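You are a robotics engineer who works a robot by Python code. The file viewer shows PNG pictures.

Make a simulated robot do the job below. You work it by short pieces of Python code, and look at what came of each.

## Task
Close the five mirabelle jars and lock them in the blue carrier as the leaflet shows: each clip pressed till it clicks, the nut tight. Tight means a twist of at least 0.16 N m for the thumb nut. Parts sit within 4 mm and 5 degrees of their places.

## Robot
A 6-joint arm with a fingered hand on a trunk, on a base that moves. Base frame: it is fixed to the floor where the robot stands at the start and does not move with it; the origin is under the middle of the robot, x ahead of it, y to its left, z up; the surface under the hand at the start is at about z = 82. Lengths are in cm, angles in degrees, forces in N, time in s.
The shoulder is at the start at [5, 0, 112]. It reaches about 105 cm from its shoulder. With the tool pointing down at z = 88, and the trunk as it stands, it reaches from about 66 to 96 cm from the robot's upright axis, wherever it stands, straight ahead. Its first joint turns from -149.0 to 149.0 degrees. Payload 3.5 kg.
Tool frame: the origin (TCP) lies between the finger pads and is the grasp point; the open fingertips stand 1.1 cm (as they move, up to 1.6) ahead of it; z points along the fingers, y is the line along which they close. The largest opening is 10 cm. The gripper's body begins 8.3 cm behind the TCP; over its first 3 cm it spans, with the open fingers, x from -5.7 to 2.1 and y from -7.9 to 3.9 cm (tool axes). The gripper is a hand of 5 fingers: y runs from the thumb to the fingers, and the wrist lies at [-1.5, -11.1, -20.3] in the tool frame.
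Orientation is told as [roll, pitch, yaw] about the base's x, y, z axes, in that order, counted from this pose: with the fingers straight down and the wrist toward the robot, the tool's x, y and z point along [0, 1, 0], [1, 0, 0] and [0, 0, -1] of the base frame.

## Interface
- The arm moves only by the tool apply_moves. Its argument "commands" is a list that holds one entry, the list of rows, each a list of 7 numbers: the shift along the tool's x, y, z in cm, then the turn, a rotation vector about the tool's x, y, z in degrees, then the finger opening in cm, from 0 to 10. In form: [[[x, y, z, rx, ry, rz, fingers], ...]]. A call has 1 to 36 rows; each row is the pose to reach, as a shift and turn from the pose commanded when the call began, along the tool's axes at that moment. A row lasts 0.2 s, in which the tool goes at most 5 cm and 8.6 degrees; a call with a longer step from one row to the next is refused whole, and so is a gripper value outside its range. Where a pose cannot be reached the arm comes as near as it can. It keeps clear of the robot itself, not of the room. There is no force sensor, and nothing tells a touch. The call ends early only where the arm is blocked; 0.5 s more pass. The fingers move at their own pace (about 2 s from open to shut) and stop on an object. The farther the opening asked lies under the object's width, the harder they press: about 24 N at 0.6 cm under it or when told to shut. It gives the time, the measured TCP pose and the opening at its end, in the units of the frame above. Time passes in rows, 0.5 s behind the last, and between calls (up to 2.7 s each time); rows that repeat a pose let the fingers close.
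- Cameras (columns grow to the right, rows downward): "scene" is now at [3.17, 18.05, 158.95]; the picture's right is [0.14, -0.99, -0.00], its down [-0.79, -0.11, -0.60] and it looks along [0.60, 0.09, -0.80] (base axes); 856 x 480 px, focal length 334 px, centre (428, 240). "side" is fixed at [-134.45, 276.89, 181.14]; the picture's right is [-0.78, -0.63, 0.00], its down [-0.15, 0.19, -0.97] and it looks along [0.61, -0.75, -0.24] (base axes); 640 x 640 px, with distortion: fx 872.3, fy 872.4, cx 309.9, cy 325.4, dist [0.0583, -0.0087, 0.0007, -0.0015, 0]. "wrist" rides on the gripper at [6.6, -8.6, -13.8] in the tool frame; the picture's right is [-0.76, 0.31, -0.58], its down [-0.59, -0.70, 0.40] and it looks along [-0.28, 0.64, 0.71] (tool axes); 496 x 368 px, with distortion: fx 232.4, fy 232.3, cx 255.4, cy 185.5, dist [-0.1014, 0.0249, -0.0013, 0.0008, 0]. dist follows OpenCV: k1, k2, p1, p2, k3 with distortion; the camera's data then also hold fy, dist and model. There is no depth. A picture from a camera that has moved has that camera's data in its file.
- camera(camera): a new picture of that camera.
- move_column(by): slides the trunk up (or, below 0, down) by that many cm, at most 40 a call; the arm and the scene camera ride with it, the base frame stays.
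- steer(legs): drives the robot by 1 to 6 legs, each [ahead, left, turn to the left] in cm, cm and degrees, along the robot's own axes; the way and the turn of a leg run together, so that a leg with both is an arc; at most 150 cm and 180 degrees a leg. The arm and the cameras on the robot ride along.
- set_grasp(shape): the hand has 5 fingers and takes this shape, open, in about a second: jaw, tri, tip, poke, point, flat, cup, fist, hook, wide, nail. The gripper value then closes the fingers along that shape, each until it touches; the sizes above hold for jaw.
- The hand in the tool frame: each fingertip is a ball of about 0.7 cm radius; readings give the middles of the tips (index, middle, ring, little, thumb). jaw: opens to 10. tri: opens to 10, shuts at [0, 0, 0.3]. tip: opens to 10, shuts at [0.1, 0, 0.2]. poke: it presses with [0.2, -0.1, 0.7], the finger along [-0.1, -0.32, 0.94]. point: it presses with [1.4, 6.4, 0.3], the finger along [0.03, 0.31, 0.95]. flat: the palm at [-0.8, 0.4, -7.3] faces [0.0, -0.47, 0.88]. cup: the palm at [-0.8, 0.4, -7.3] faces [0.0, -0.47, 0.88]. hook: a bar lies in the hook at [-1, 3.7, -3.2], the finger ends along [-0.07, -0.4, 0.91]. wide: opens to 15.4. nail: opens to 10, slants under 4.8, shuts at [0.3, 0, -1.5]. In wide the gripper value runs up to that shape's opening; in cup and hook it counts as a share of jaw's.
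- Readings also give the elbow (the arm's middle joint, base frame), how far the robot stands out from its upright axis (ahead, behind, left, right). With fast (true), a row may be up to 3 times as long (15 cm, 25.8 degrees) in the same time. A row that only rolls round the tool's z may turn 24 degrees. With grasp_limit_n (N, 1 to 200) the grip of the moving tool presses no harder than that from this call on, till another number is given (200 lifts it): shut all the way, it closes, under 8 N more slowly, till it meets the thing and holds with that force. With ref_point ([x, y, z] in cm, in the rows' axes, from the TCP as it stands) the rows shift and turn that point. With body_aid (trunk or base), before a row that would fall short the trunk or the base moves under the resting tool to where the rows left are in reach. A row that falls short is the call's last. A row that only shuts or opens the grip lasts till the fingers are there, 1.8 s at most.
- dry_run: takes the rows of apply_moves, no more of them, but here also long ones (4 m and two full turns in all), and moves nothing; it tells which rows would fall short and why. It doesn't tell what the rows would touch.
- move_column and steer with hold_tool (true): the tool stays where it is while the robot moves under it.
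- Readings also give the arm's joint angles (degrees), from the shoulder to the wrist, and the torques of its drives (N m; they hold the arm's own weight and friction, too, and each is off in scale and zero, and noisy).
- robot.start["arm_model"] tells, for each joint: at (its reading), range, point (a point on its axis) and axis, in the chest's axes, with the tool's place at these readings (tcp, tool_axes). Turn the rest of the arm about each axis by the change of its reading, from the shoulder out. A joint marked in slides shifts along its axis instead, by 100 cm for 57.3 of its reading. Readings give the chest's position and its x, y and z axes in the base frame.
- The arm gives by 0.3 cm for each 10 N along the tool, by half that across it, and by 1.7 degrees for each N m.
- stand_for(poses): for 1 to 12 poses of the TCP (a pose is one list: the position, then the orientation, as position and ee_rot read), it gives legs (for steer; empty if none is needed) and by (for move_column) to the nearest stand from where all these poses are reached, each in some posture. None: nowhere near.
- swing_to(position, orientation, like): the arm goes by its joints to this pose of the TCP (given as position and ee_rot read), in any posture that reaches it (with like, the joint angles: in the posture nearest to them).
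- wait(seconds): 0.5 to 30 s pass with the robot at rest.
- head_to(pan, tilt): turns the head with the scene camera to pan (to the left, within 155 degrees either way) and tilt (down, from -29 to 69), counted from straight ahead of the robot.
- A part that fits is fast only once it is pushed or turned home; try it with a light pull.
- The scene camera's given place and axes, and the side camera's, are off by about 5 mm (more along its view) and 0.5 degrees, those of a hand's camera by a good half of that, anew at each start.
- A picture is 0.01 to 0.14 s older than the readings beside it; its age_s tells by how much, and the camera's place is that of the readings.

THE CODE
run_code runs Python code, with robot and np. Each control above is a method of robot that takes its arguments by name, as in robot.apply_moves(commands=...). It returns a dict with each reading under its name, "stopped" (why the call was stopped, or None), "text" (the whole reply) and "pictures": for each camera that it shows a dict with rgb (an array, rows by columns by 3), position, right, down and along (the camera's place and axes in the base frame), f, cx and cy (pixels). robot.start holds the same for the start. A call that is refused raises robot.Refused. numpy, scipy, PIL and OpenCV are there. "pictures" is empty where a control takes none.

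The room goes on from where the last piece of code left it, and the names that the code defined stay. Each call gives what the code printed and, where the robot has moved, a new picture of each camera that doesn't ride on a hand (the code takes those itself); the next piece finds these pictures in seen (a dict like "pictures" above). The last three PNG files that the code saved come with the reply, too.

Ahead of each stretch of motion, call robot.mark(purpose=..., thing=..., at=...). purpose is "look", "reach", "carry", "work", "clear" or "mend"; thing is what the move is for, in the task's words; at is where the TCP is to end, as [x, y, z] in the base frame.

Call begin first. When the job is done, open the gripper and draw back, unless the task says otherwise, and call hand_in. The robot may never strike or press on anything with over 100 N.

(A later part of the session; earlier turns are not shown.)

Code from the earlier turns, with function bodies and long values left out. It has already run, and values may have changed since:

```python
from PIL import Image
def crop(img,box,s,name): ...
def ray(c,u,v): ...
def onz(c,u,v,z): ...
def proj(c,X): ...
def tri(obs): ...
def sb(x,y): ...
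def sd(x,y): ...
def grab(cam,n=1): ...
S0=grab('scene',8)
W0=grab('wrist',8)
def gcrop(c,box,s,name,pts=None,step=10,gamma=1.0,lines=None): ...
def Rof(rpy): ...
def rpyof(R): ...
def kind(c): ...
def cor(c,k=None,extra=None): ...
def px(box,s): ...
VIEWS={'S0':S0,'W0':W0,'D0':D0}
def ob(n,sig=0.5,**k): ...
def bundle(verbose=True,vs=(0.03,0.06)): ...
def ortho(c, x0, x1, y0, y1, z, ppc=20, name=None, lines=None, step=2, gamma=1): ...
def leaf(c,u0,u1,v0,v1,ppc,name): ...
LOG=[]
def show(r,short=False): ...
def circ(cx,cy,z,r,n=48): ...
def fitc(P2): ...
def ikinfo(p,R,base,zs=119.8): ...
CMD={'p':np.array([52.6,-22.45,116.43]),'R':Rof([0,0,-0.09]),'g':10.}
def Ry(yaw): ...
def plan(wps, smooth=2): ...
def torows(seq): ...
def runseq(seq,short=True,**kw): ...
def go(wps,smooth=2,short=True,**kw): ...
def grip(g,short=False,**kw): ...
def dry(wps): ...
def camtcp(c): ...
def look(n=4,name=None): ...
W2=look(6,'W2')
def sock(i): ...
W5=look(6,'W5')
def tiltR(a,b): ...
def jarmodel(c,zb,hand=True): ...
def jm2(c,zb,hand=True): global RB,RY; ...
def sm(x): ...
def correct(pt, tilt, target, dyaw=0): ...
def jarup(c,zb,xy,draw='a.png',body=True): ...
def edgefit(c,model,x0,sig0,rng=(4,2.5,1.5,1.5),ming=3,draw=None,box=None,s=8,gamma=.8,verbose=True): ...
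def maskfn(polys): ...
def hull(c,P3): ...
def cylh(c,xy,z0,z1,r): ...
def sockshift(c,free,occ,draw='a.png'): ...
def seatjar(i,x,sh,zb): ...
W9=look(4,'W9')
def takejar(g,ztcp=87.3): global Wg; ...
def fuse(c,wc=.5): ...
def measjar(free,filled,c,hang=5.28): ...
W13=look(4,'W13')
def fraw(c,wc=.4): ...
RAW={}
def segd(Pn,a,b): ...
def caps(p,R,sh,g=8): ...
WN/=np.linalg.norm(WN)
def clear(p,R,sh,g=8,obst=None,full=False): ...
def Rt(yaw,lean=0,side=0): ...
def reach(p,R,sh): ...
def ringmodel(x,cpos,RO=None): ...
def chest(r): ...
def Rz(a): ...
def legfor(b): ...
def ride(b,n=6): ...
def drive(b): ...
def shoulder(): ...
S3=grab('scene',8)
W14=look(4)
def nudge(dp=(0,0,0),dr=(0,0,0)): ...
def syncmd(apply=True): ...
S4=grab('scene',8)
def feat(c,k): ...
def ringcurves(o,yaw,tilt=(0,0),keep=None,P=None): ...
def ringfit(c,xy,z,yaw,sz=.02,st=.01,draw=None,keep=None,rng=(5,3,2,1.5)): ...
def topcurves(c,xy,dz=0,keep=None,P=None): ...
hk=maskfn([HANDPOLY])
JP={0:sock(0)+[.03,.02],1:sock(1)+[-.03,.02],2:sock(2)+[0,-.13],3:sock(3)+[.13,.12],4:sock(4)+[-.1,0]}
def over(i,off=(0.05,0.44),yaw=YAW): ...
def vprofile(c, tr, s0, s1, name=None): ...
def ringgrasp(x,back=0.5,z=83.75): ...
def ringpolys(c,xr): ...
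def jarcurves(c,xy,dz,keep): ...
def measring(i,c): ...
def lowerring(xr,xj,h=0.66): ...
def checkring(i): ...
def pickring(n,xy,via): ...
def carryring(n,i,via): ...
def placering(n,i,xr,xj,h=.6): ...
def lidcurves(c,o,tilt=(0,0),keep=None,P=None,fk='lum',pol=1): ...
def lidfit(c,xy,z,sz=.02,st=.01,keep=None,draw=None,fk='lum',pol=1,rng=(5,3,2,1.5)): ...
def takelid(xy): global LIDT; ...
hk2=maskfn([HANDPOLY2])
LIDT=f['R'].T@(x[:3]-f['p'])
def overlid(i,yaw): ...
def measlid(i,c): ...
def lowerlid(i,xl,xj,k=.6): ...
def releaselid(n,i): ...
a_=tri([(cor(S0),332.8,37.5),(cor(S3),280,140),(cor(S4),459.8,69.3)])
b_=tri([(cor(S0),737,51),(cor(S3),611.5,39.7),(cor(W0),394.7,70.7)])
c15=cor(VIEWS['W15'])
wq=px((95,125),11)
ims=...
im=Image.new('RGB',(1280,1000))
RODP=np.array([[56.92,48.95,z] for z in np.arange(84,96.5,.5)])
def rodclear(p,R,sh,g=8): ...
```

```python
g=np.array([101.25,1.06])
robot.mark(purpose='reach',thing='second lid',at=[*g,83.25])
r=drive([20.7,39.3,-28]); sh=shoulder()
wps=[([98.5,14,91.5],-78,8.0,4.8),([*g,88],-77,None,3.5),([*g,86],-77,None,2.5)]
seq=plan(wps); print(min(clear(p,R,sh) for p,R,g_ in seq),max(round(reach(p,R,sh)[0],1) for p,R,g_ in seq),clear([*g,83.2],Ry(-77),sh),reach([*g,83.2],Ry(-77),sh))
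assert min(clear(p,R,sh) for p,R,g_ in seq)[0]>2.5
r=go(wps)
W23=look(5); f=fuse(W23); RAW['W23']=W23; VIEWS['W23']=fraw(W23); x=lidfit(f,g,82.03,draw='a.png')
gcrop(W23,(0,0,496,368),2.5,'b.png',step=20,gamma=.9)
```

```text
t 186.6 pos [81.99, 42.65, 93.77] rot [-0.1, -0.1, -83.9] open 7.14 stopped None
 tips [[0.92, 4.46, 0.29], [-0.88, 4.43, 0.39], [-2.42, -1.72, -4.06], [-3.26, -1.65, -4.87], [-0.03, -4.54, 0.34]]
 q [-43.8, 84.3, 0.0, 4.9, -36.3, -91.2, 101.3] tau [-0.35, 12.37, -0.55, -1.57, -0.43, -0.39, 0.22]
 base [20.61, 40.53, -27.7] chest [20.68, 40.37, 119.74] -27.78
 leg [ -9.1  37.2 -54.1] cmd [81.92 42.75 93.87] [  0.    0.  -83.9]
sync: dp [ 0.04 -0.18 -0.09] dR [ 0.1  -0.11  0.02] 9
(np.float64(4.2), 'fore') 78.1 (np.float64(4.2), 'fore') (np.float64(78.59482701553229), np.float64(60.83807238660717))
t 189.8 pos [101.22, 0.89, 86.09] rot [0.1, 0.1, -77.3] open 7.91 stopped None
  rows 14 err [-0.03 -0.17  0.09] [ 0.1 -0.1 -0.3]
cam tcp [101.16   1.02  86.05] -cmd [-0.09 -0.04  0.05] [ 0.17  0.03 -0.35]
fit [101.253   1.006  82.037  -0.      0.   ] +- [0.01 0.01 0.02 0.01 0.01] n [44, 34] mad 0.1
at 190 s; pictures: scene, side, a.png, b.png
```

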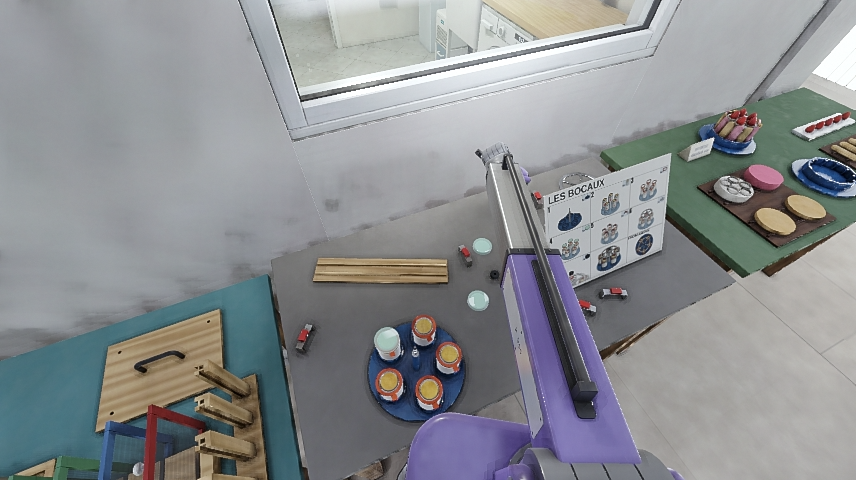

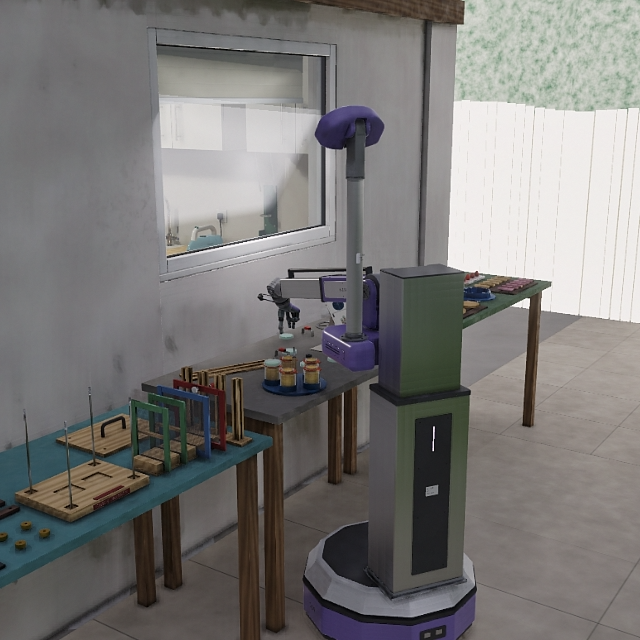

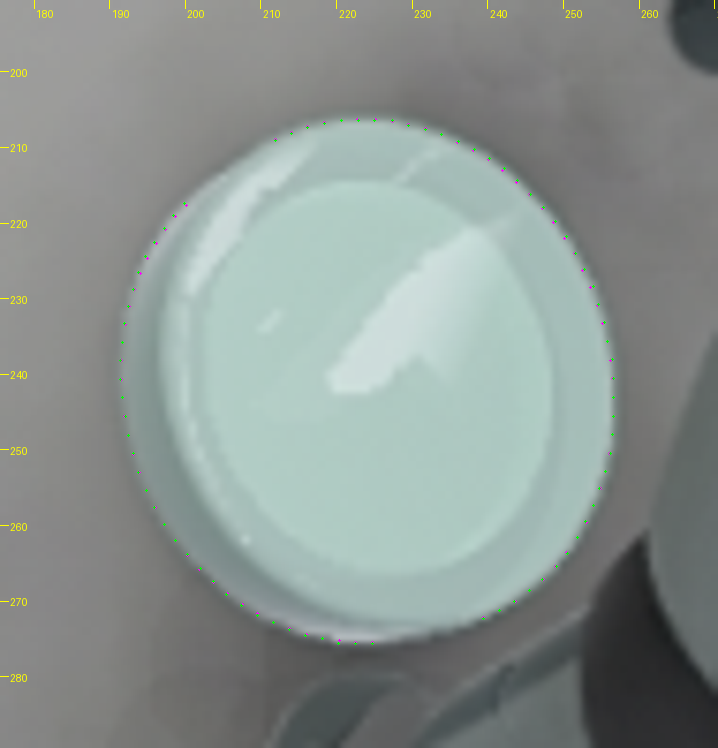

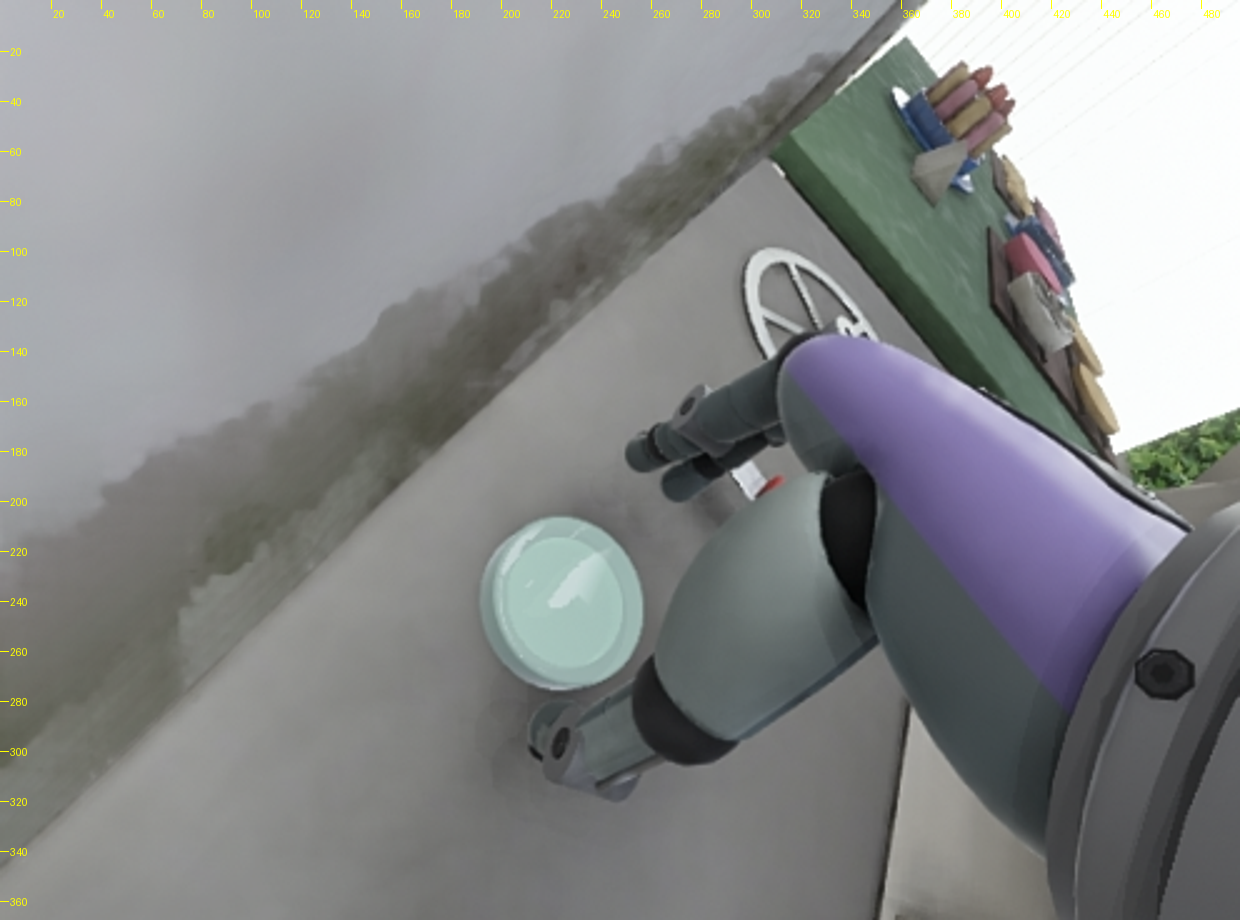

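```python
import inspect
def takelid(xy):
    global LIDT
    r=go([([*xy,84.6],None,None,1.5),([*xy,83.25],None,None,1.0)],smooth=1); print(r['joint torques'])
    r=grip(0,grasp_limit_n=7); assert 4.4<r['opening']<6
    c=look(3); f=fuse(c); x=lidfit(f,xy,82.03,keep=hk2,draw='c.png'); LIDT=f['R'].T@(x[:3]-f['p']); print('lid in tool',LIDT)
xy=x[:2]-(f['p']-CMD['p'])[:2]; print(xy)
takelid(xy)
```

```text
[101.282   1.062]
t 191.1 pos [101.34, 1.06, 83.18] rot [0.0, 0.1, -76.8] open 7.91 stopped None
  rows 4 err [ 0.06 -0.   -0.07] [0.1 0.  0.2]
[0.5, 18.81, -1.01, -4.82, -0.19, -0.05, 0.2]
t 192.9 pos [101.34, 1.03, 83.22] rot [0.0, 0.2, -76.8] open 5.06 stopped None
 tips [[0.91, 3.13, 0.37], [-0.93, 3.15, 0.37], [-2.44, -1.76, -4.33], [-3.18, -1.67, -5.23], [0.08, -3.6, 0.27]]
 q [-7.6, 78.2, 0.0, 17.5, -34.9, -60.9, 69.4] tau [0.28, 17.12, -0.61, -4.26, -0.38, 0.14, 0.25]
 base [20.6, 40.52, -27.7] chest [20.83, 40.05, 119.82] -27.75
  rows 1 err [ 0.06 -0.03 -0.03] [0.2 0.  0.2]
cam tcp [101.32   1.09  83.22] -cmd [ 0.04  0.02 -0.03] [0.24 0.1  0.18]
fit [101.281   1.176  82.032  -0.      0.   ] +- [0.01 0.02 0.02 0.01 0.01] n [11, 23] mad 0.11
lid in tool [ 0.002 -0.116  1.202]
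at 193 s; pictures: scene, side, c.png
```

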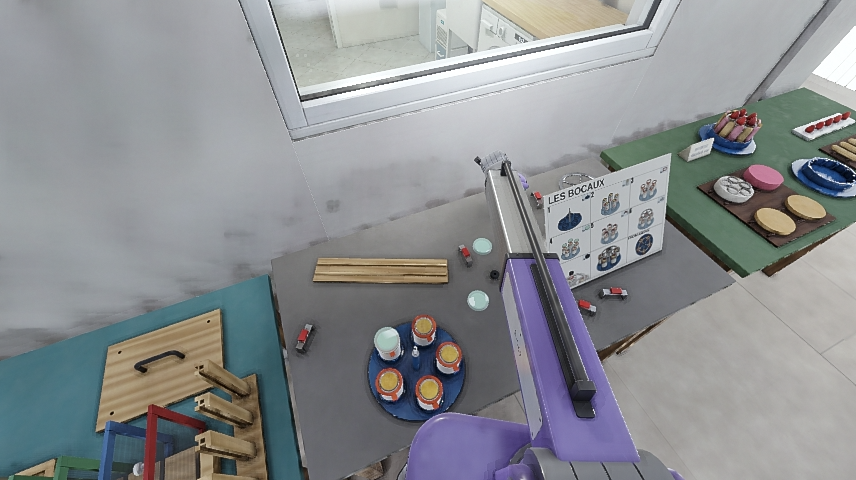

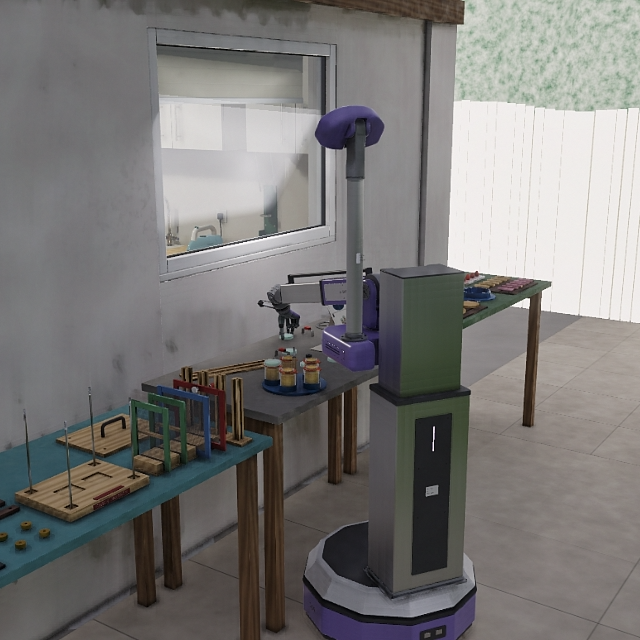

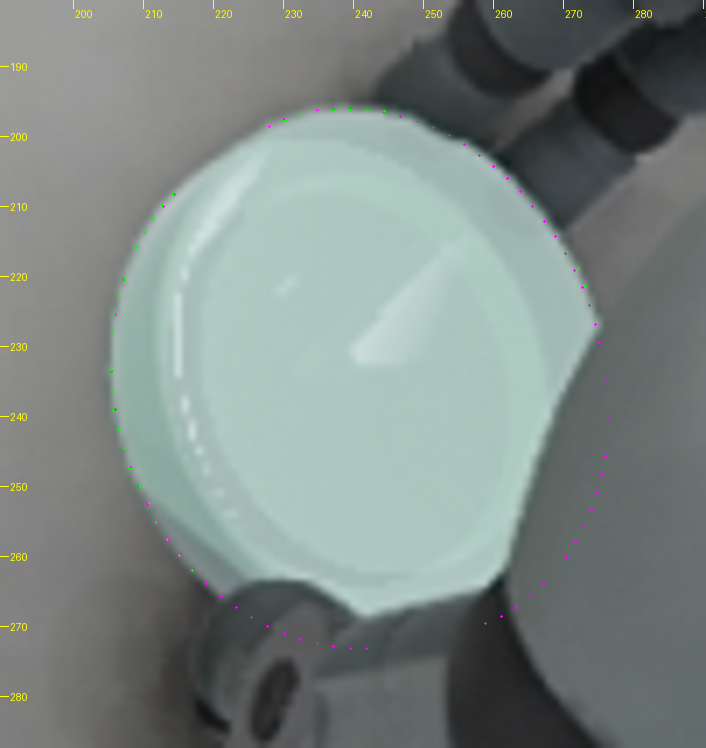

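```python
sh=shoulder(); print(sh)
wps=[([101.28,1.06,85.3],None,None,1.0),([100.8,4,89],-76,None,2.5),([97.5,14,93],-66,None,3.5),([86,25,99.5],-25,None,4)]
seq=plan(wps)
for p,R,g in seq: print(p.round(1),round(rpyof(R)[2]),clear(p,R,sh,5.1),rodclear(p,R,sh,5.1),np.round(reach(p,R,sh),1))
save=dict(CMD); CMD['p'],CMD['R']=seq[-1][0],seq[-1][1]
for h in (5,10,15):
    b=[*(np.array([-1,14])-5*np.array([np.cos(np.radians(h)),np.sin(np.radians(h))])),h]; print(np.round(b,1),np.round(legfor(b),1))
    for p,R,s in ride(b,7): print('   ',p.round(1),round(rpyof(R)[2]),s.round(1),clear(p,R,s,5.1),rodclear(p,R,s,5.1))
CMD.update(save)
```

```text
[ 25.255  37.722 119.82 ]
[101.3   1.1  83.5] -77 (np.float64(4.1), 'fore') (np.float64(20.7), 'upper') [78.3 61.1]
[101.3   1.1  84.2] -77 (np.float64(4.1), 'fore') (np.float64(20.9), 'upper') [78.2 61.5]
[101.2   1.4  85.3] -77 (np.float64(4.3), 'fore') (np.float64(21.1), 'upper') [77.8 62.2]
[101.1   2.3  86.8] -77 (np.float64(4.7), 'wall_cam') (np.float64(21.2), 'upper') [77.1 63.2]
[100.7   4.   88.5] -76 (np.float64(5.1), 'wall_cam') (np.float64(21.2), 'upper') [75.7 64.1]
[100.    6.4  90. ] -74 (np.float64(6.1), 'wall_cam') (np.float64(21.0), 'upper') [73.9 64.5]
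[99.   9.4 91.1] -71 (np.float64(7.4), 'wall_cam') (np.float64(20.7), 'upper') [71.6 64.5]
[98.  12.2 92.3] -67 (np.float64(8.9), 'wall_cam') (np.float64(20.4), 'upper') [69.3 64.3]
[96.5 14.8 93.5] -62 (np.float64(11.3), 'wall_cam') (np.float64(20.3), 'upper') [66.5 62.9]
[94.5 16.9 94.7] -55 (np.float64(12.4), 'palm') (np.float64(20.4), 'upper') [63.1 60.3]
[92.4 18.9 95.9] -48 (np.float64(11.5), 'palm') (np.float64(20.7), 'upper') [59.8 57.9]
[90.2 20.9 97.1] -40 (np.float64(11.2), 'palm') (np.float64(21.0), 'upper') [56.6 56. ]
[88.1 23.  98.3] -33 (np.float64(11.4), 'palm') (np.float64(21.4), 'upper') [53.7 54.7]
[86.6 24.4 99.2] -27 (np.float64(11.8), 'palm') (np.float64(21.8), 'upper') [51.7 54.3]
[86.  25.  99.5] -25 (np.float64(12.1), 'palm') (np.float64(21.9), 'upper') [50.9 54.3]
[-6.  13.6  5. ] [-21.3 -31.7  32.8]
    [86.  25.  99.5] -25 [ 25.3  37.7 119.8] (np.float64(12.1), 'palm') (np.float64(21.9), 'upper')
    [81.7 28.  99.5] -20 [ 20.   34.9 119.8] (np.float64(13.4), 'palm') (np.float64(22.2), 'upper')
    [77.1 30.6 99.5] -14 [ 15.   31.5 119.8] (np.float64(15.5), 'palm') (np.float64(21.3), 'cam')
    [72.3 32.7 99.5] -9 [ 10.4  27.7 119.8] (np.float64(18.2), 'palm') (np.float64(18.0), 'cam')
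    [67.3 34.3 99.5] -3 [  6.2  23.5 119.8] (np.float64(21.0), 'curl') (np.float64(14.4), 'thumb')
    [62.2 35.5 99.5] 2 [  2.4  18.9 119.8] (np.float64(23.6), 'curl') (np.float64(12.1), 'thumb')
    [57.  36.2 99.5] 8 [ -1.   14.  119.8] (np.float64(26.4), 'curl') (np.float64(10.8), 'fing')
[-5.9 13.1 10. ] [-22.7 -31.3  37.8]
    [86.  25.  99.5] -25 [ 25.3  37.7 119.8] (np.float64(12.1), 'palm') (np.float64(21.9), 'upper')
    [81.7 29.1 99.5] -19 [ 19.9  35.1 119.8] (np.float64(14.4), 'palm') (np.float64(21.8), 'upper')
    [76.9 32.6 99.5] -12 [ 14.8  31.8 119.8] (np.float64(17.6), 'palm') (np.float64(20.3), 'cam')
    [71.7 35.7 99.5] -6 [ 10.2  28.  119.8] (np.float64(21.2), 'palm') (np.float64(15.6), 'thumb')
    [66.3 38.1 99.5] 0 [  5.9  23.8 119.8] (np.float64(24.9), 'curl') (np.float64(10.8), 'thumb')
    [60.7 39.9 99.5] 6 [  2.2  19.1 119.8] (np.float64(28.3), 'curl') (np.float64(7.9), 'thumb')
    [54.8 41.1 99.5] 13 [ -1.   14.  119.8] (np.float64(31.7), 'curl') (np.float64(5.5), 'fing')
[-5.8 12.7 15. ] [-24.  -30.8  42.8]
    [86.  25.  99.5] -25 [ 25.3  37.7 119.8] (np.float64(12.1), 'palm') (np.float64(21.9), 'upper')
    [81.6 30.2 99.5] -18 [ 19.8  35.2 119.8] (np.float64(15.5), 'palm') (np.float64(21.4), 'upper')
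    [76.6 34.7 99.5] -11 [ 14.6  32.1 119.8] (np.float64(19.7), 'palm') (np.float64(19.4), 'cam')
    [71.1 38.6 99.5] -4 [  9.9  28.3 119.8] (np.float64(24.3), 'palm') (np.float64(13.2), 'thumb')
    [65.1 41.8 99.5] 4 [  5.7  24.  119.8] (np.float64(28.8), 'palm') (np.float64(7.4), 'thumb')
    [58.8 44.3 99.5] 11 [  2.   19.2 119.8] (np.float64(33.1), 'curl') (np.float64(4.3), 'thumb')
    [52.2 45.9 99.5] 18 [ -1.   14.  119.8] (np.float64(37.1), 'curl') (np.float64(1.8), 'fing')
at 193 s; pictures: none, as the robot has not moved
```

```python
def preride(b,pend,yaw):
    c0,h0=chest(LOG[-1]); d=np.r_[np.array(pend[:2])-b[:2],0]; p=np.r_[c0[:2],pend[2]]+Rz(h0-b[2])@d
    return p,yaw+h0-b[2]
bA=[-5.8,12.7,15]
p0,y0=preride(bA,[64.3,44.3,95.5],20); print(p0,y0)
wps=[([101.28,1.06,85.3],None,None,1.0),([100.8,4,89],-74,None,2.5),([97.5,12,93],-55,None,3.5),(p0,y0,None,4)]
seq=plan(wps)
for p,R,g in seq: print(p.round(1),round(rpyof(R)[2]),clear(p,R,sh,5.1),np.round(reach(p,R,sh),1))
assert min(clear(p,R,sh,5.1)[0] for p,R,g in seq)>3
robot.mark(purpose='carry',thing='second lid',at=[*JP[2],91.2])
r=go(wps)
c=look(3); f=fuse(c); o=f['p']+f['R']@LIDT
xl=edgefit(f,lambda x:lidcurves(f,x[:3],x[3:5],hk2,None,'grn',1),[*o,0,0],[.4,.4,.06,2,2],rng=(3,2,1.5),ming=1.5,draw='a.png'); print('in tool',f['R'].T@(xl[:3]-f['p']))
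Image.fromarray(c['rgb']).resize((992,736)).save('b.png')
for p,R,s in ride(bA,7): print('   ',p.round(1),round(rpyof(R)[2]),s.round(1),clear(p,R,s,5.1),rodclear(p,R,s,5.1))
```

```text
[93.754 15.666 95.5  ] -22.754004329405372
[101.3   1.1  83.5] -77 (np.float64(4.1), 'fore') [78.3 61.1]
[101.3   1.1  84.2] -77 (np.float64(4.1), 'fore') [78.2 61.5]
[101.2   1.4  85.4] -77 (np.float64(4.3), 'fore') [77.7 62.1]
[101.1   2.4  87. ] -76 (np.float64(4.9), 'wall_cam') [76.8 62.7]
[100.6   4.3  88.8] -73 (np.float64(5.8), 'wall_cam') [75.1 62.6]
[99.7  6.7 90.3] -68 (np.float64(7.6), 'wall_cam') [72.6 61.2]
[98.5  9.5 91.8] -61 (np.float64(9.0), 'fore') [69.7 59. ]
[97.4 11.7 92.9] -54 (np.float64(9.8), 'fore') [67.2 56.6]
[96.5 13.  93.7] -46 (np.float64(9.8), 'fore') [65.2 53.9]
[95.6 13.9 94.3] -38 (np.float64(9.3), 'wrist') [63.5 51.4]
[94.7 14.8 94.9] -31 (np.float64(8.5), 'wrist') [62.1 49.9]
[94.  15.4 95.3] -25 (np.float64(8.0), 'fl') [61.2 49.4]
[93.8 15.7 95.5] -23 (np.float64(7.8), 'fl') [60.9 49.3]
t 196.0 pos [93.76, 15.66, 95.36] rot [-0.2, 0.0, -22.7] open 4.98 stopped None
  rows 13 err [ 0.01 -0.01 -0.14] [-0.2  0.1  0.1]
cam tcp [93.69 15.69 95.45] -cmd [-0.07  0.03 -0.05] [-0.13  0.01  0.06]
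fit [93.562 15.668 94.251 -1.134 -0.123] +- [0.04 0.04 0.06 1.13 1.38] n [12, 23] mad 0.12
in tool [-0.068 -0.165  1.2  ]
    [93.8 15.7 95.5] -23 [ 25.2  37.7 119.8] (np.float64(7.8), 'fl') (np.float64(22.9), 'upper')
    [90.5 21.8 95.5] -16 [ 19.8  35.2 119.8] (np.float64(10.3), 'fl') (np.float64(22.6), 'upper')
    [86.4 27.6 95.5] -9 [ 14.6  32.1 119.8] (np.float64(13.9), 'palm') (np.float64(21.7), 'upper')
    [81.7 32.8 95.5] -1 [  9.9  28.3 119.8] (np.float64(18.1), 'palm') (np.float64(20.1), 'cam')
    [76.4 37.3 95.5] 6 [  5.7  24.  119.8] (np.float64(22.5), 'palm') (np.float64(15.1), 'cam')
    [70.6 41.2 95.5] 13 [  2.   19.2 119.8] (np.float64(26.9), 'palm') (np.float64(11.3), 'thumb')
    [64.3 44.3 95.5] 20 [ -1.   14.  119.8] (np.float64(31.2), 'palm') (np.float64(5.1), 'thumb')
at 196 s; pictures: scene, side, a.png, b.png
```

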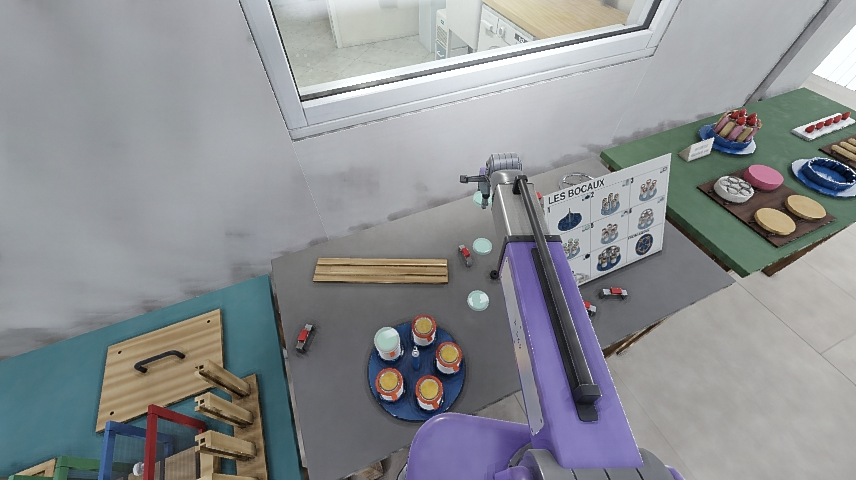

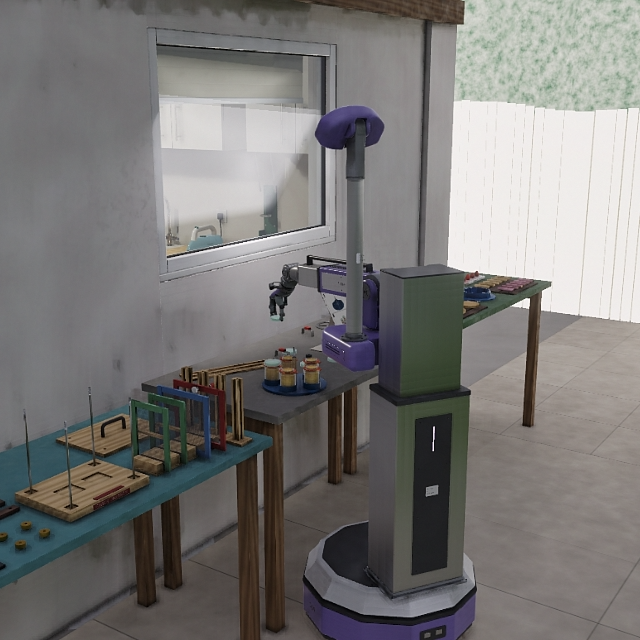

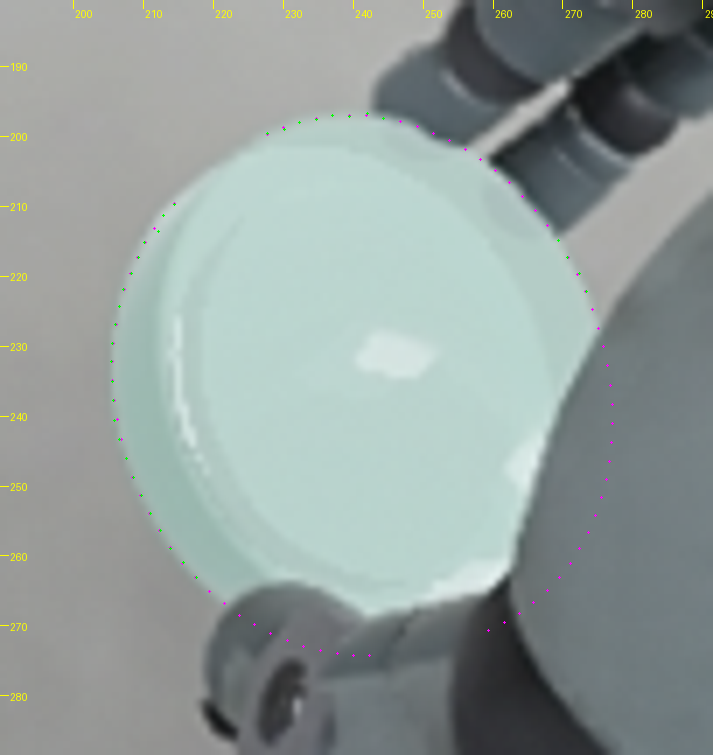

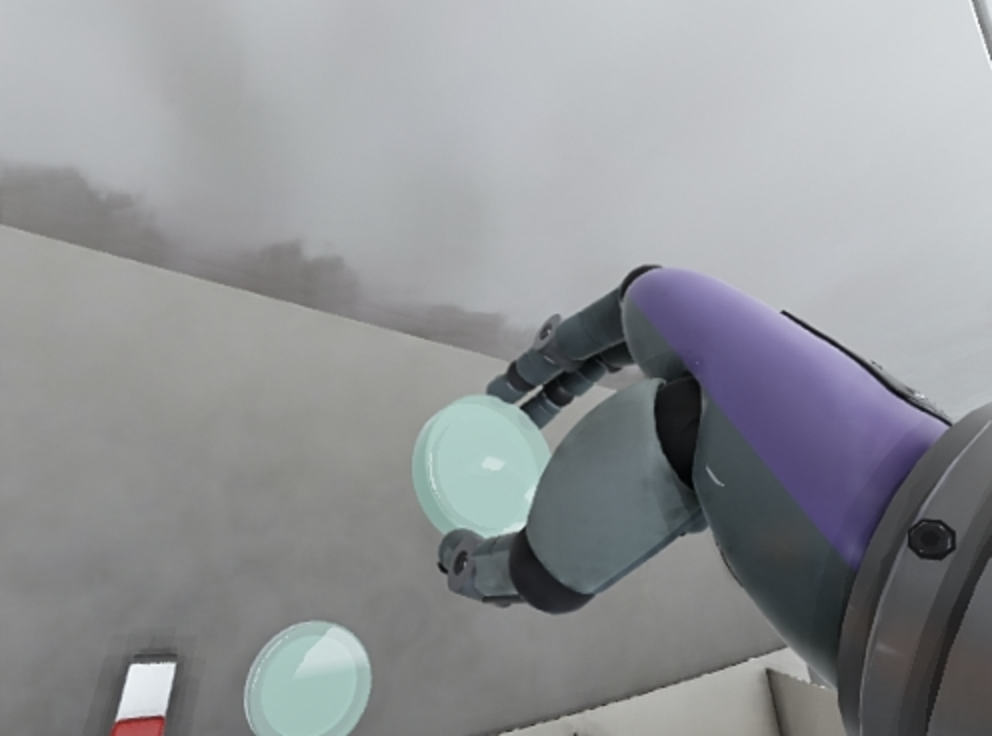

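```python
LIDT=f['R'].T@(xl[:3]-f['p'])
r=drive(bA)
print(CMD['p'],rpyof(CMD['R']))
c=look(3); f=fuse(c); o=f['p']+f['R']@LIDT
xl=edgefit(f,lambda x:lidcurves(f,x[:3],x[3:5],hk2,None,'grn',1),[*o,0,0],[.4,.4,.06,2,2],rng=(3,2,1.5),ming=1.5); print('in tool',f['R'].T@(xl[:3]-f['p']))
gcrop(c,(100,140,340,368),4,'a.png',lines=[proj(f,circ(*JP[i],89.9,2.95)) for i in range(5)])
```

```text
t 198.5 pos [64.25, 43.74, 95.43] rot [-0.1, 0.0, 19.7] open 4.9 stopped None
 tips [[0.9, 3.03, 0.39], [-0.93, 3.15, 0.37], [-2.28, -2.04, -5.51], [-3.16, -1.66, -6.29], [-0.03, -3.61, 0.28]]
 q [-9.3, 86.3, 0.0, 7.4, -3.4, -49.3, 5.7] tau [0.15, 15.88, -0.61, -1.03, 0.44, 0.49, 0.21]
 base [-6.16, 12.49, 15.0] chest [-6.21, 12.54, 119.66] 14.69
 leg [-24.  -30.9  42.8] cmd [64.08 43.76 95.5 ] [ 0.   0.  19.7]
sync: dp [ 0.12 -0.12 -0.06] dR [0.09 0.01 0.01] 10
[64.194 43.635 95.445] [ 0.086 -0.021 19.7  ]
cam tcp [64.15 43.59 95.43] -cmd [-0.04 -0.04 -0.01] [-0.24 -0.02  0.01]
fit [64.107 43.622 94.247 -0.088 -0.703] +- [0.05 0.02 0.06 1.49 0.98] n [11, 23] mad 0.1
in tool [ 0.003 -0.098  1.19 ]
at 199 s; pictures: scene, side, a.png
```

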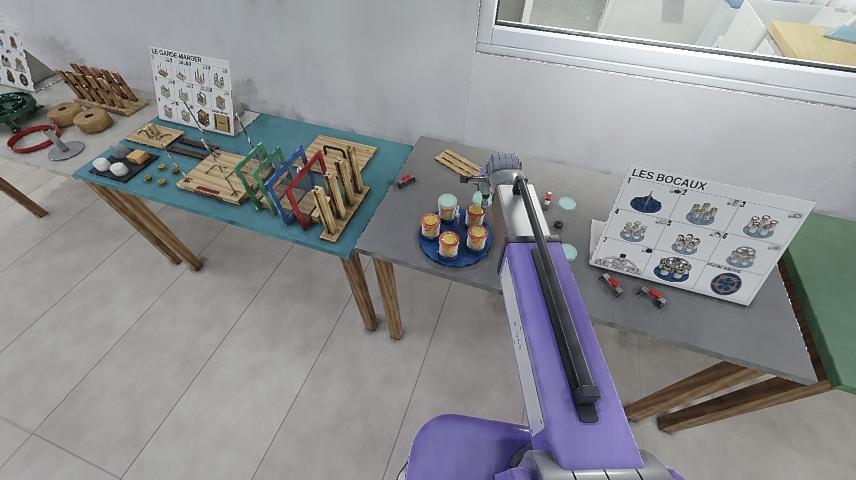

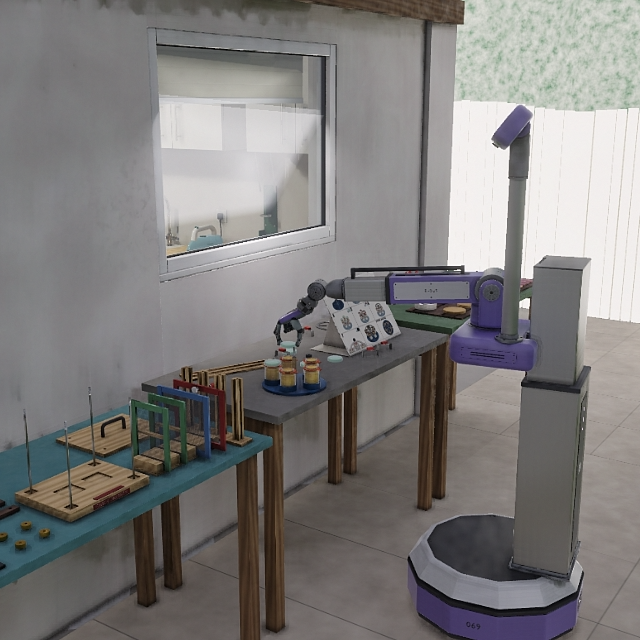

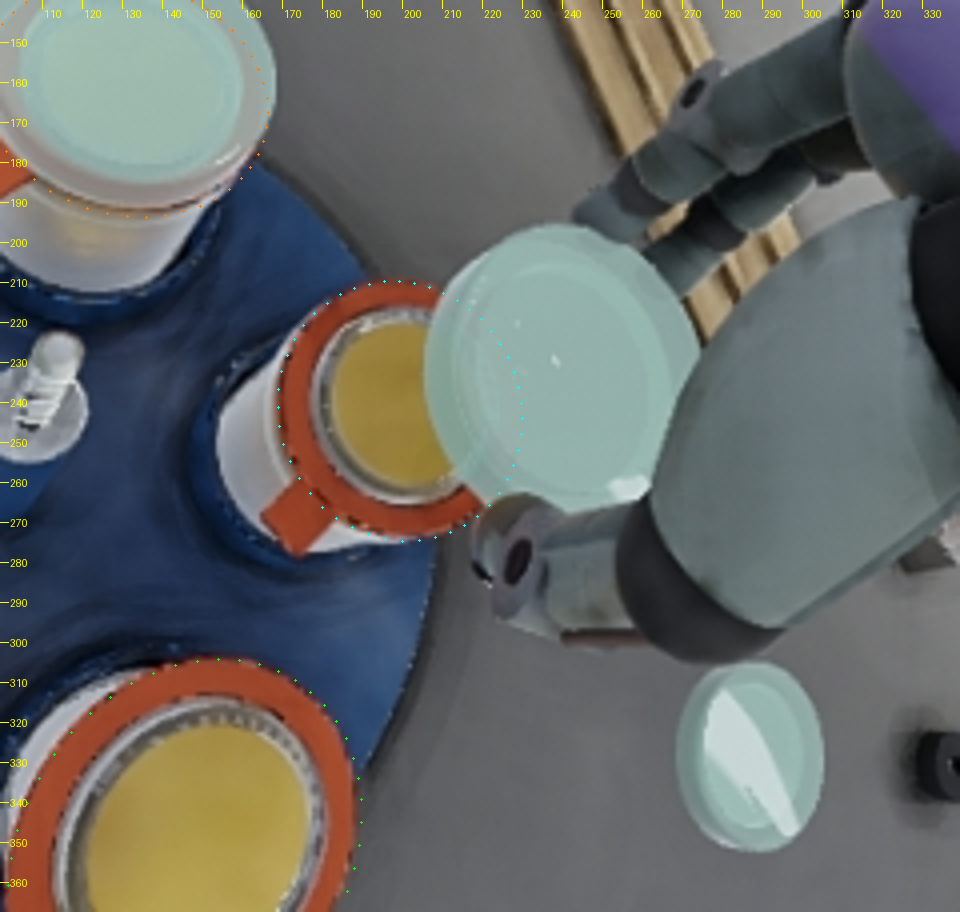

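```python
LIDT=np.array([-.02,-.12,1.2])
xy=overlid(2,20)
r=go([([*xy,94],20,None,1.5),([*xy,92.4],None,None,1.2)],smooth=1)
xl,xj=measlid(2,look(3))
```

```text
t 200.5 pos [63.55, 44.62, 92.52] rot [-0.1, 0.0, 20.1] open 4.9 stopped None
  rows 4 err [ 0.04 -0.23  0.12] [-0.1 -0.   0.1]
cam tcp [63.46 44.84 92.42] -cmd [-0.05 -0.01  0.02] [-0.13 -0.06  0.03]
fit [63.401 44.749 91.24   0.083 -0.34 ] +- [0.05 0.02 0.06 1.47 0.96] n [11, 21] mad 0.08
in tool [ 0.009 -0.113  1.197]
fit [63.416 44.778 -0.03 ] +- [0.03 0.01 0.06] n [14, 7, 7, 7, 3, 11] mad 0.14
JP [63.402 44.786] lid-jar [-0.016 -0.029] h 1.3702691176766137
at 200 s; pictures: scene, side, a.png, b.png
```

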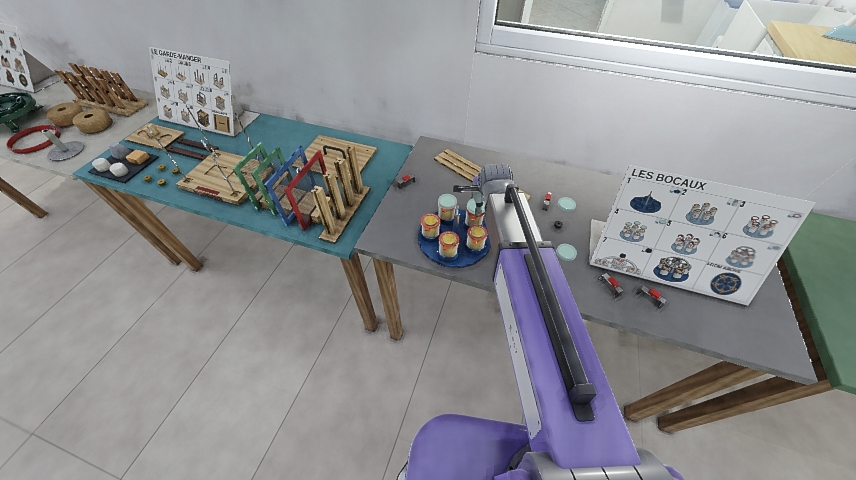

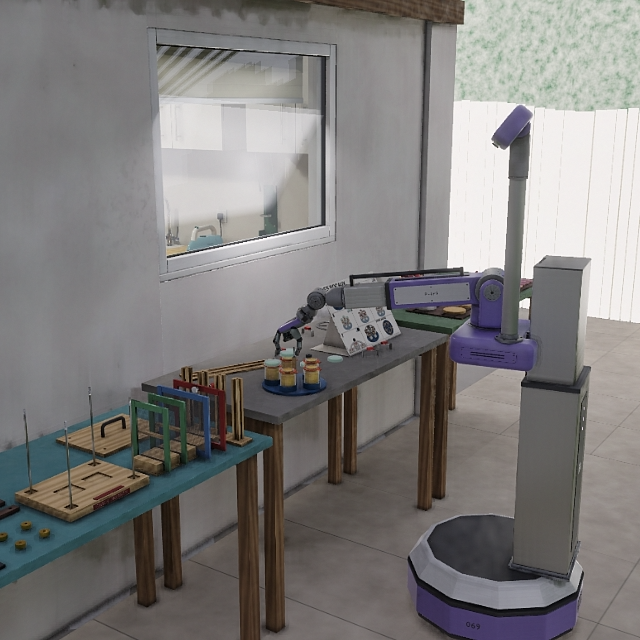

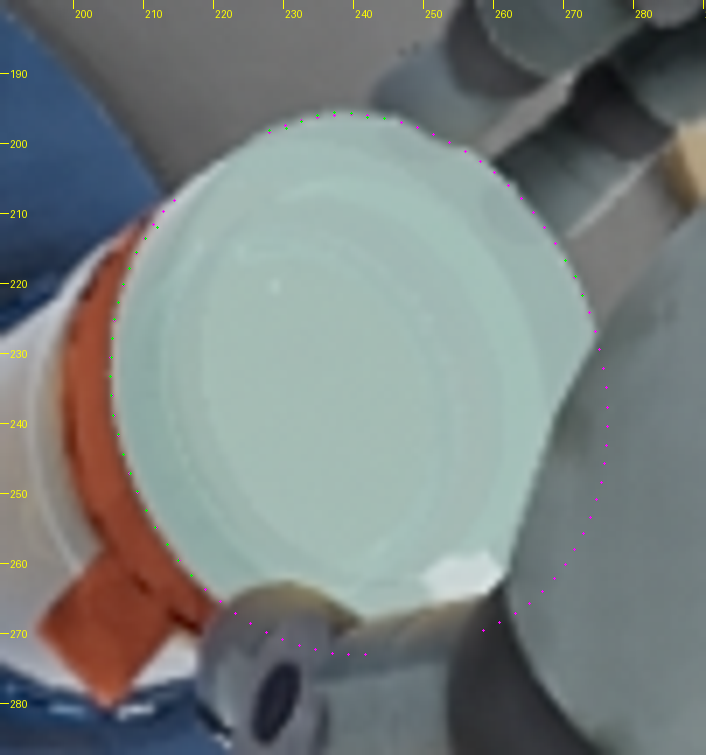

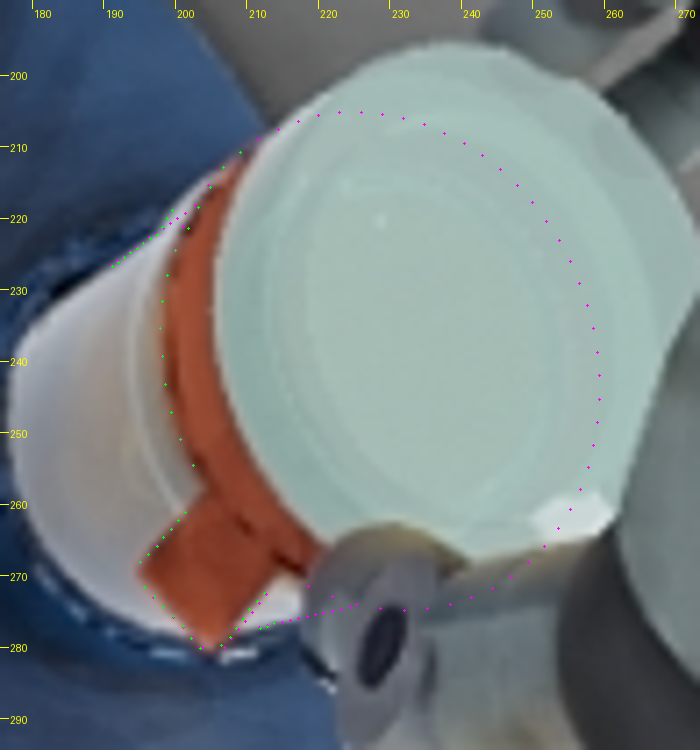

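```python
xl,xj=lowerlid(2,xl,xj)
```

```text
t 201.6 pos [63.57, 44.86, 91.08] rot [-0.1, 0.1, 20.1] open 4.9 stopped None
  rows 4 err [ 0.05 -0.02  0.08] [-0.1  0.1  0.1]
[0.18, 13.27, -0.65, -3.1, 0.35, 0.25, 0.26]
cam tcp [63.62 44.9  91.17] -cmd [0.1  0.03 0.18] [-0.2   0.04  0.07]
fit [63.494 44.808 89.875  0.552 -0.702] +- [0.05 0.03 0.06 1.6  1.  ] n [10, 17] mad 0.14
in tool [-0.043 -0.081  1.187]
fit [63.408 44.863 -0.031] +- [0.03 0.02 0.06] n [0, 7, 0, 7, 0, 11] mad 0.3
JP [63.402 44.786] lid-jar [ 0.085 -0.055] h 0.006127476864364212
at 202 s; pictures: scene, side, a.png, b.png
```

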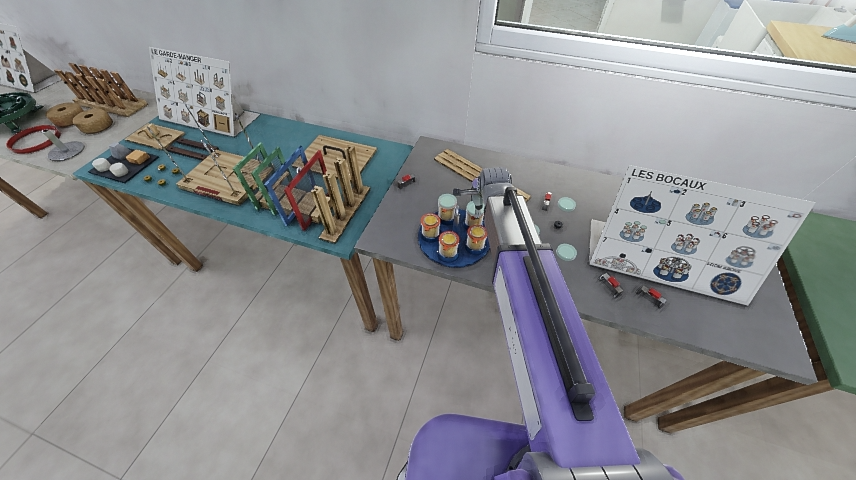

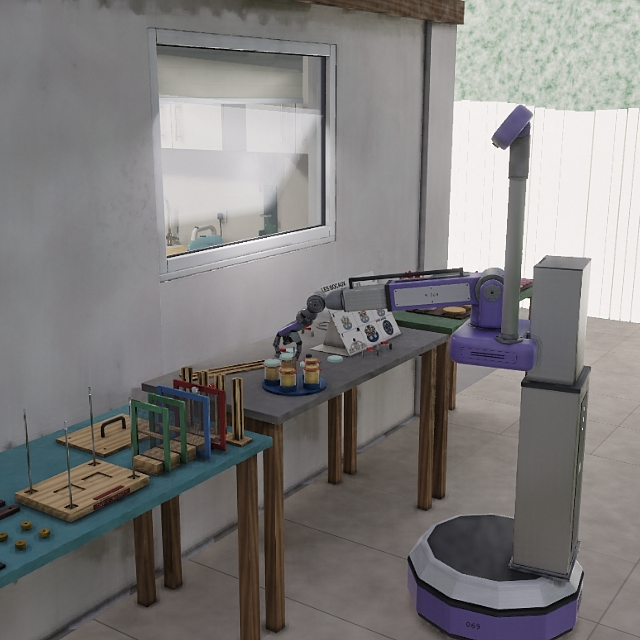

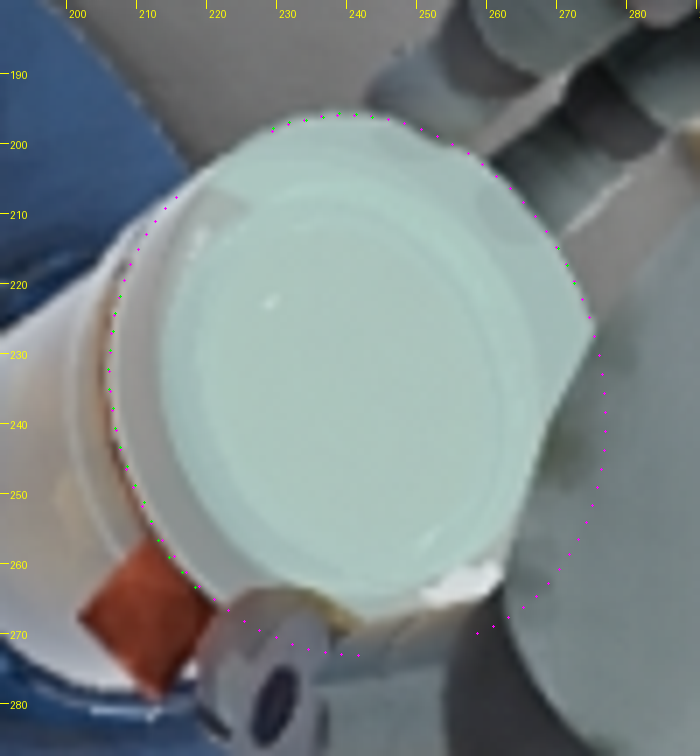

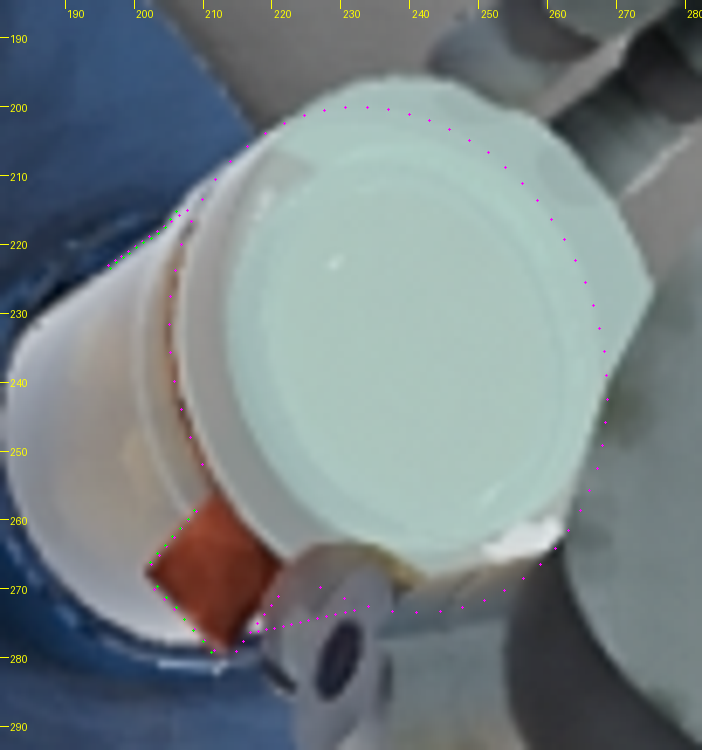

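```python
c,xl=releaselid(1,2)
sh=shoulder(); print(sh)
for y in (10,0,-10,-20,-30):
    p=np.array([85.1,18.1,83.25]); print(y,clear(p,Ry(y),sh,8),np.round(reach(p,Ry(y),sh),1))
```

```text
t 203.3 pos [63.52, 44.82, 91.13] rot [-0.1, 0.0, 20.1] open 7.49 stopped None
  rows 1 err [ 0.   -0.06  0.13] [-0.1 -0.   0.1]
t 204.3 pos [63.45, 44.9, 93.85] rot [-0.1, 0.0, 20.1] open 7.49 stopped None
  rows 3 err [-0.07  0.02  0.15] [-0.1 -0.   0.1]
cam tcp [63.42 44.92 93.83] -cmd [-0.1   0.04  0.13] [-0.13 -0.    0.12]
fit [63.449 44.837 90.004  0.732 -0.431] +- [0.07 0.02 0.1  1.46 1.18] n [38, 19] mad 0.14
JP [63.402 44.786]
[ -1.392  13.793 119.66 ]
10 (np.float64(0.8), 'wrist') [77.5 41.6]
0 (np.float64(2.7), 'wrist') [77.1 40.9]
-10 (np.float64(4.6), 'wrist') [77.2 42.3]
-20 (np.float64(6.5), 'wrist') [77.5 45.6]
-30 (np.float64(8.3), 'wrist') [78.3 50.3]
at 204 s; pictures: scene, side, a.png
```

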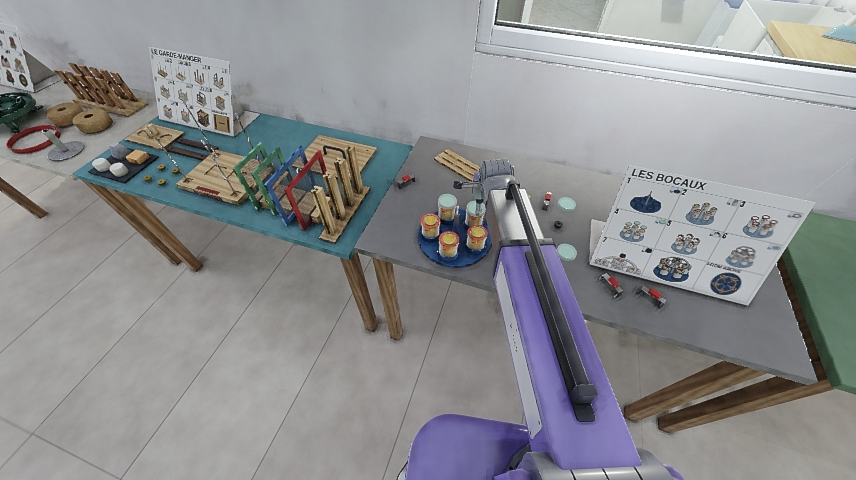

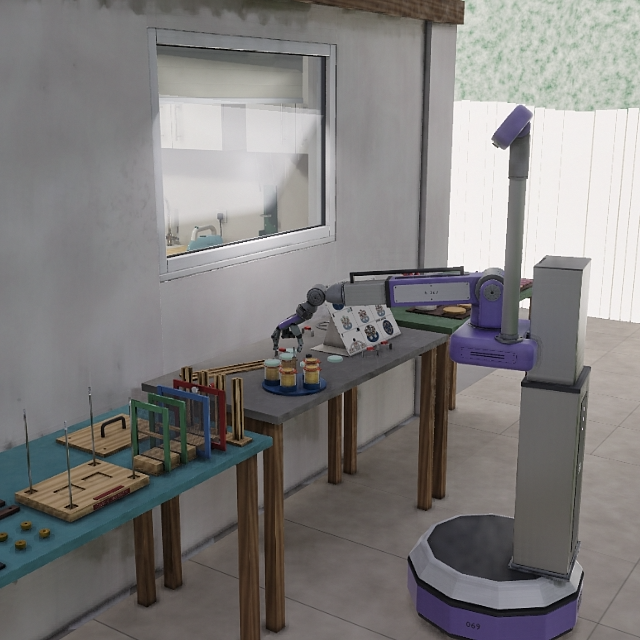

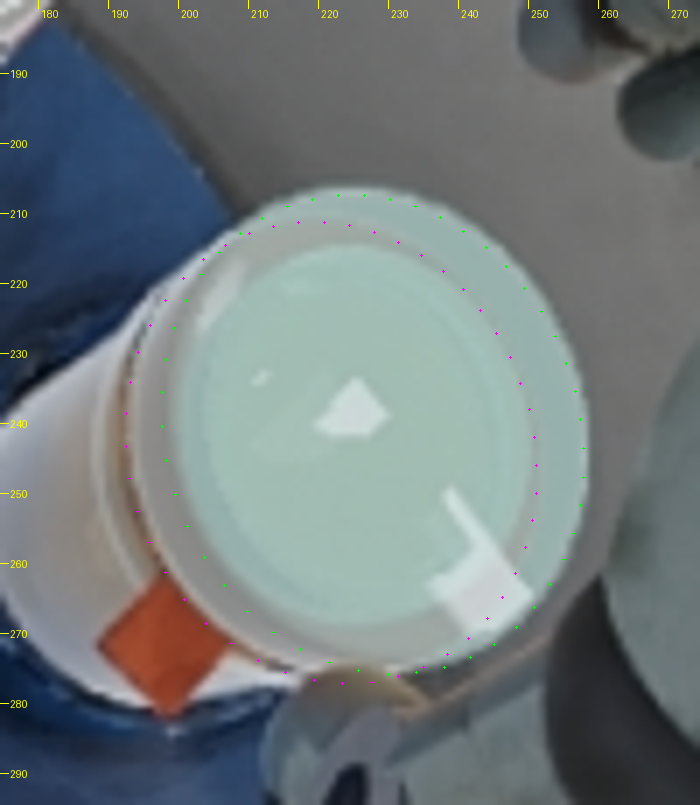

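```python
wps=[([68,40,94.3],14,8,3),([81,23,90],-8,None,4.2),([85.1,18.1,86],-12,None,2.5)]
seq=plan(wps); print([clear(p,R,sh,8)[0] for p,R,g in seq])
robot.mark(purpose='reach',thing='third lid',at=[85.1,18.1,83.25])
r=go(wps)
c=look(4,'W30'); f=fuse(c); x=lidfit(f,[85.1,18.1],82.03,keep=hk,draw='a.png')
Image.fromarray(c['rgb']).resize((992,736)).save('b.png')
```

```text
[np.float64(31.1), np.float64(29.3), np.float64(26.7), np.float64(23.7), np.float64(20.4), np.float64(17.1), np.float64(14.1), np.float64(11.3), np.float64(9.2), np.float64(7.8), np.float64(6.7), np.float64(5.7), np.float64(5.2)]
t 207.9 pos [85.14, 18.07, 86.1] rot [-0.3, 0.0, -11.9] open 8.0 stopped None
  rows 13 err [ 0.04 -0.03  0.1 ] [-0.3  0.1  0.1]
cam tcp [85.06 18.18 86.15] -cmd [-0.04  0.08  0.15] [-0.44  0.11  0.12]
fit [85.202 18.091 82.04  -0.    -0.   ] +- [0.01 0.01 0.02 0.01 0.01] n [41, 29] mad 0.15
at 208 s; pictures: scene, side, a.png, b.png
```

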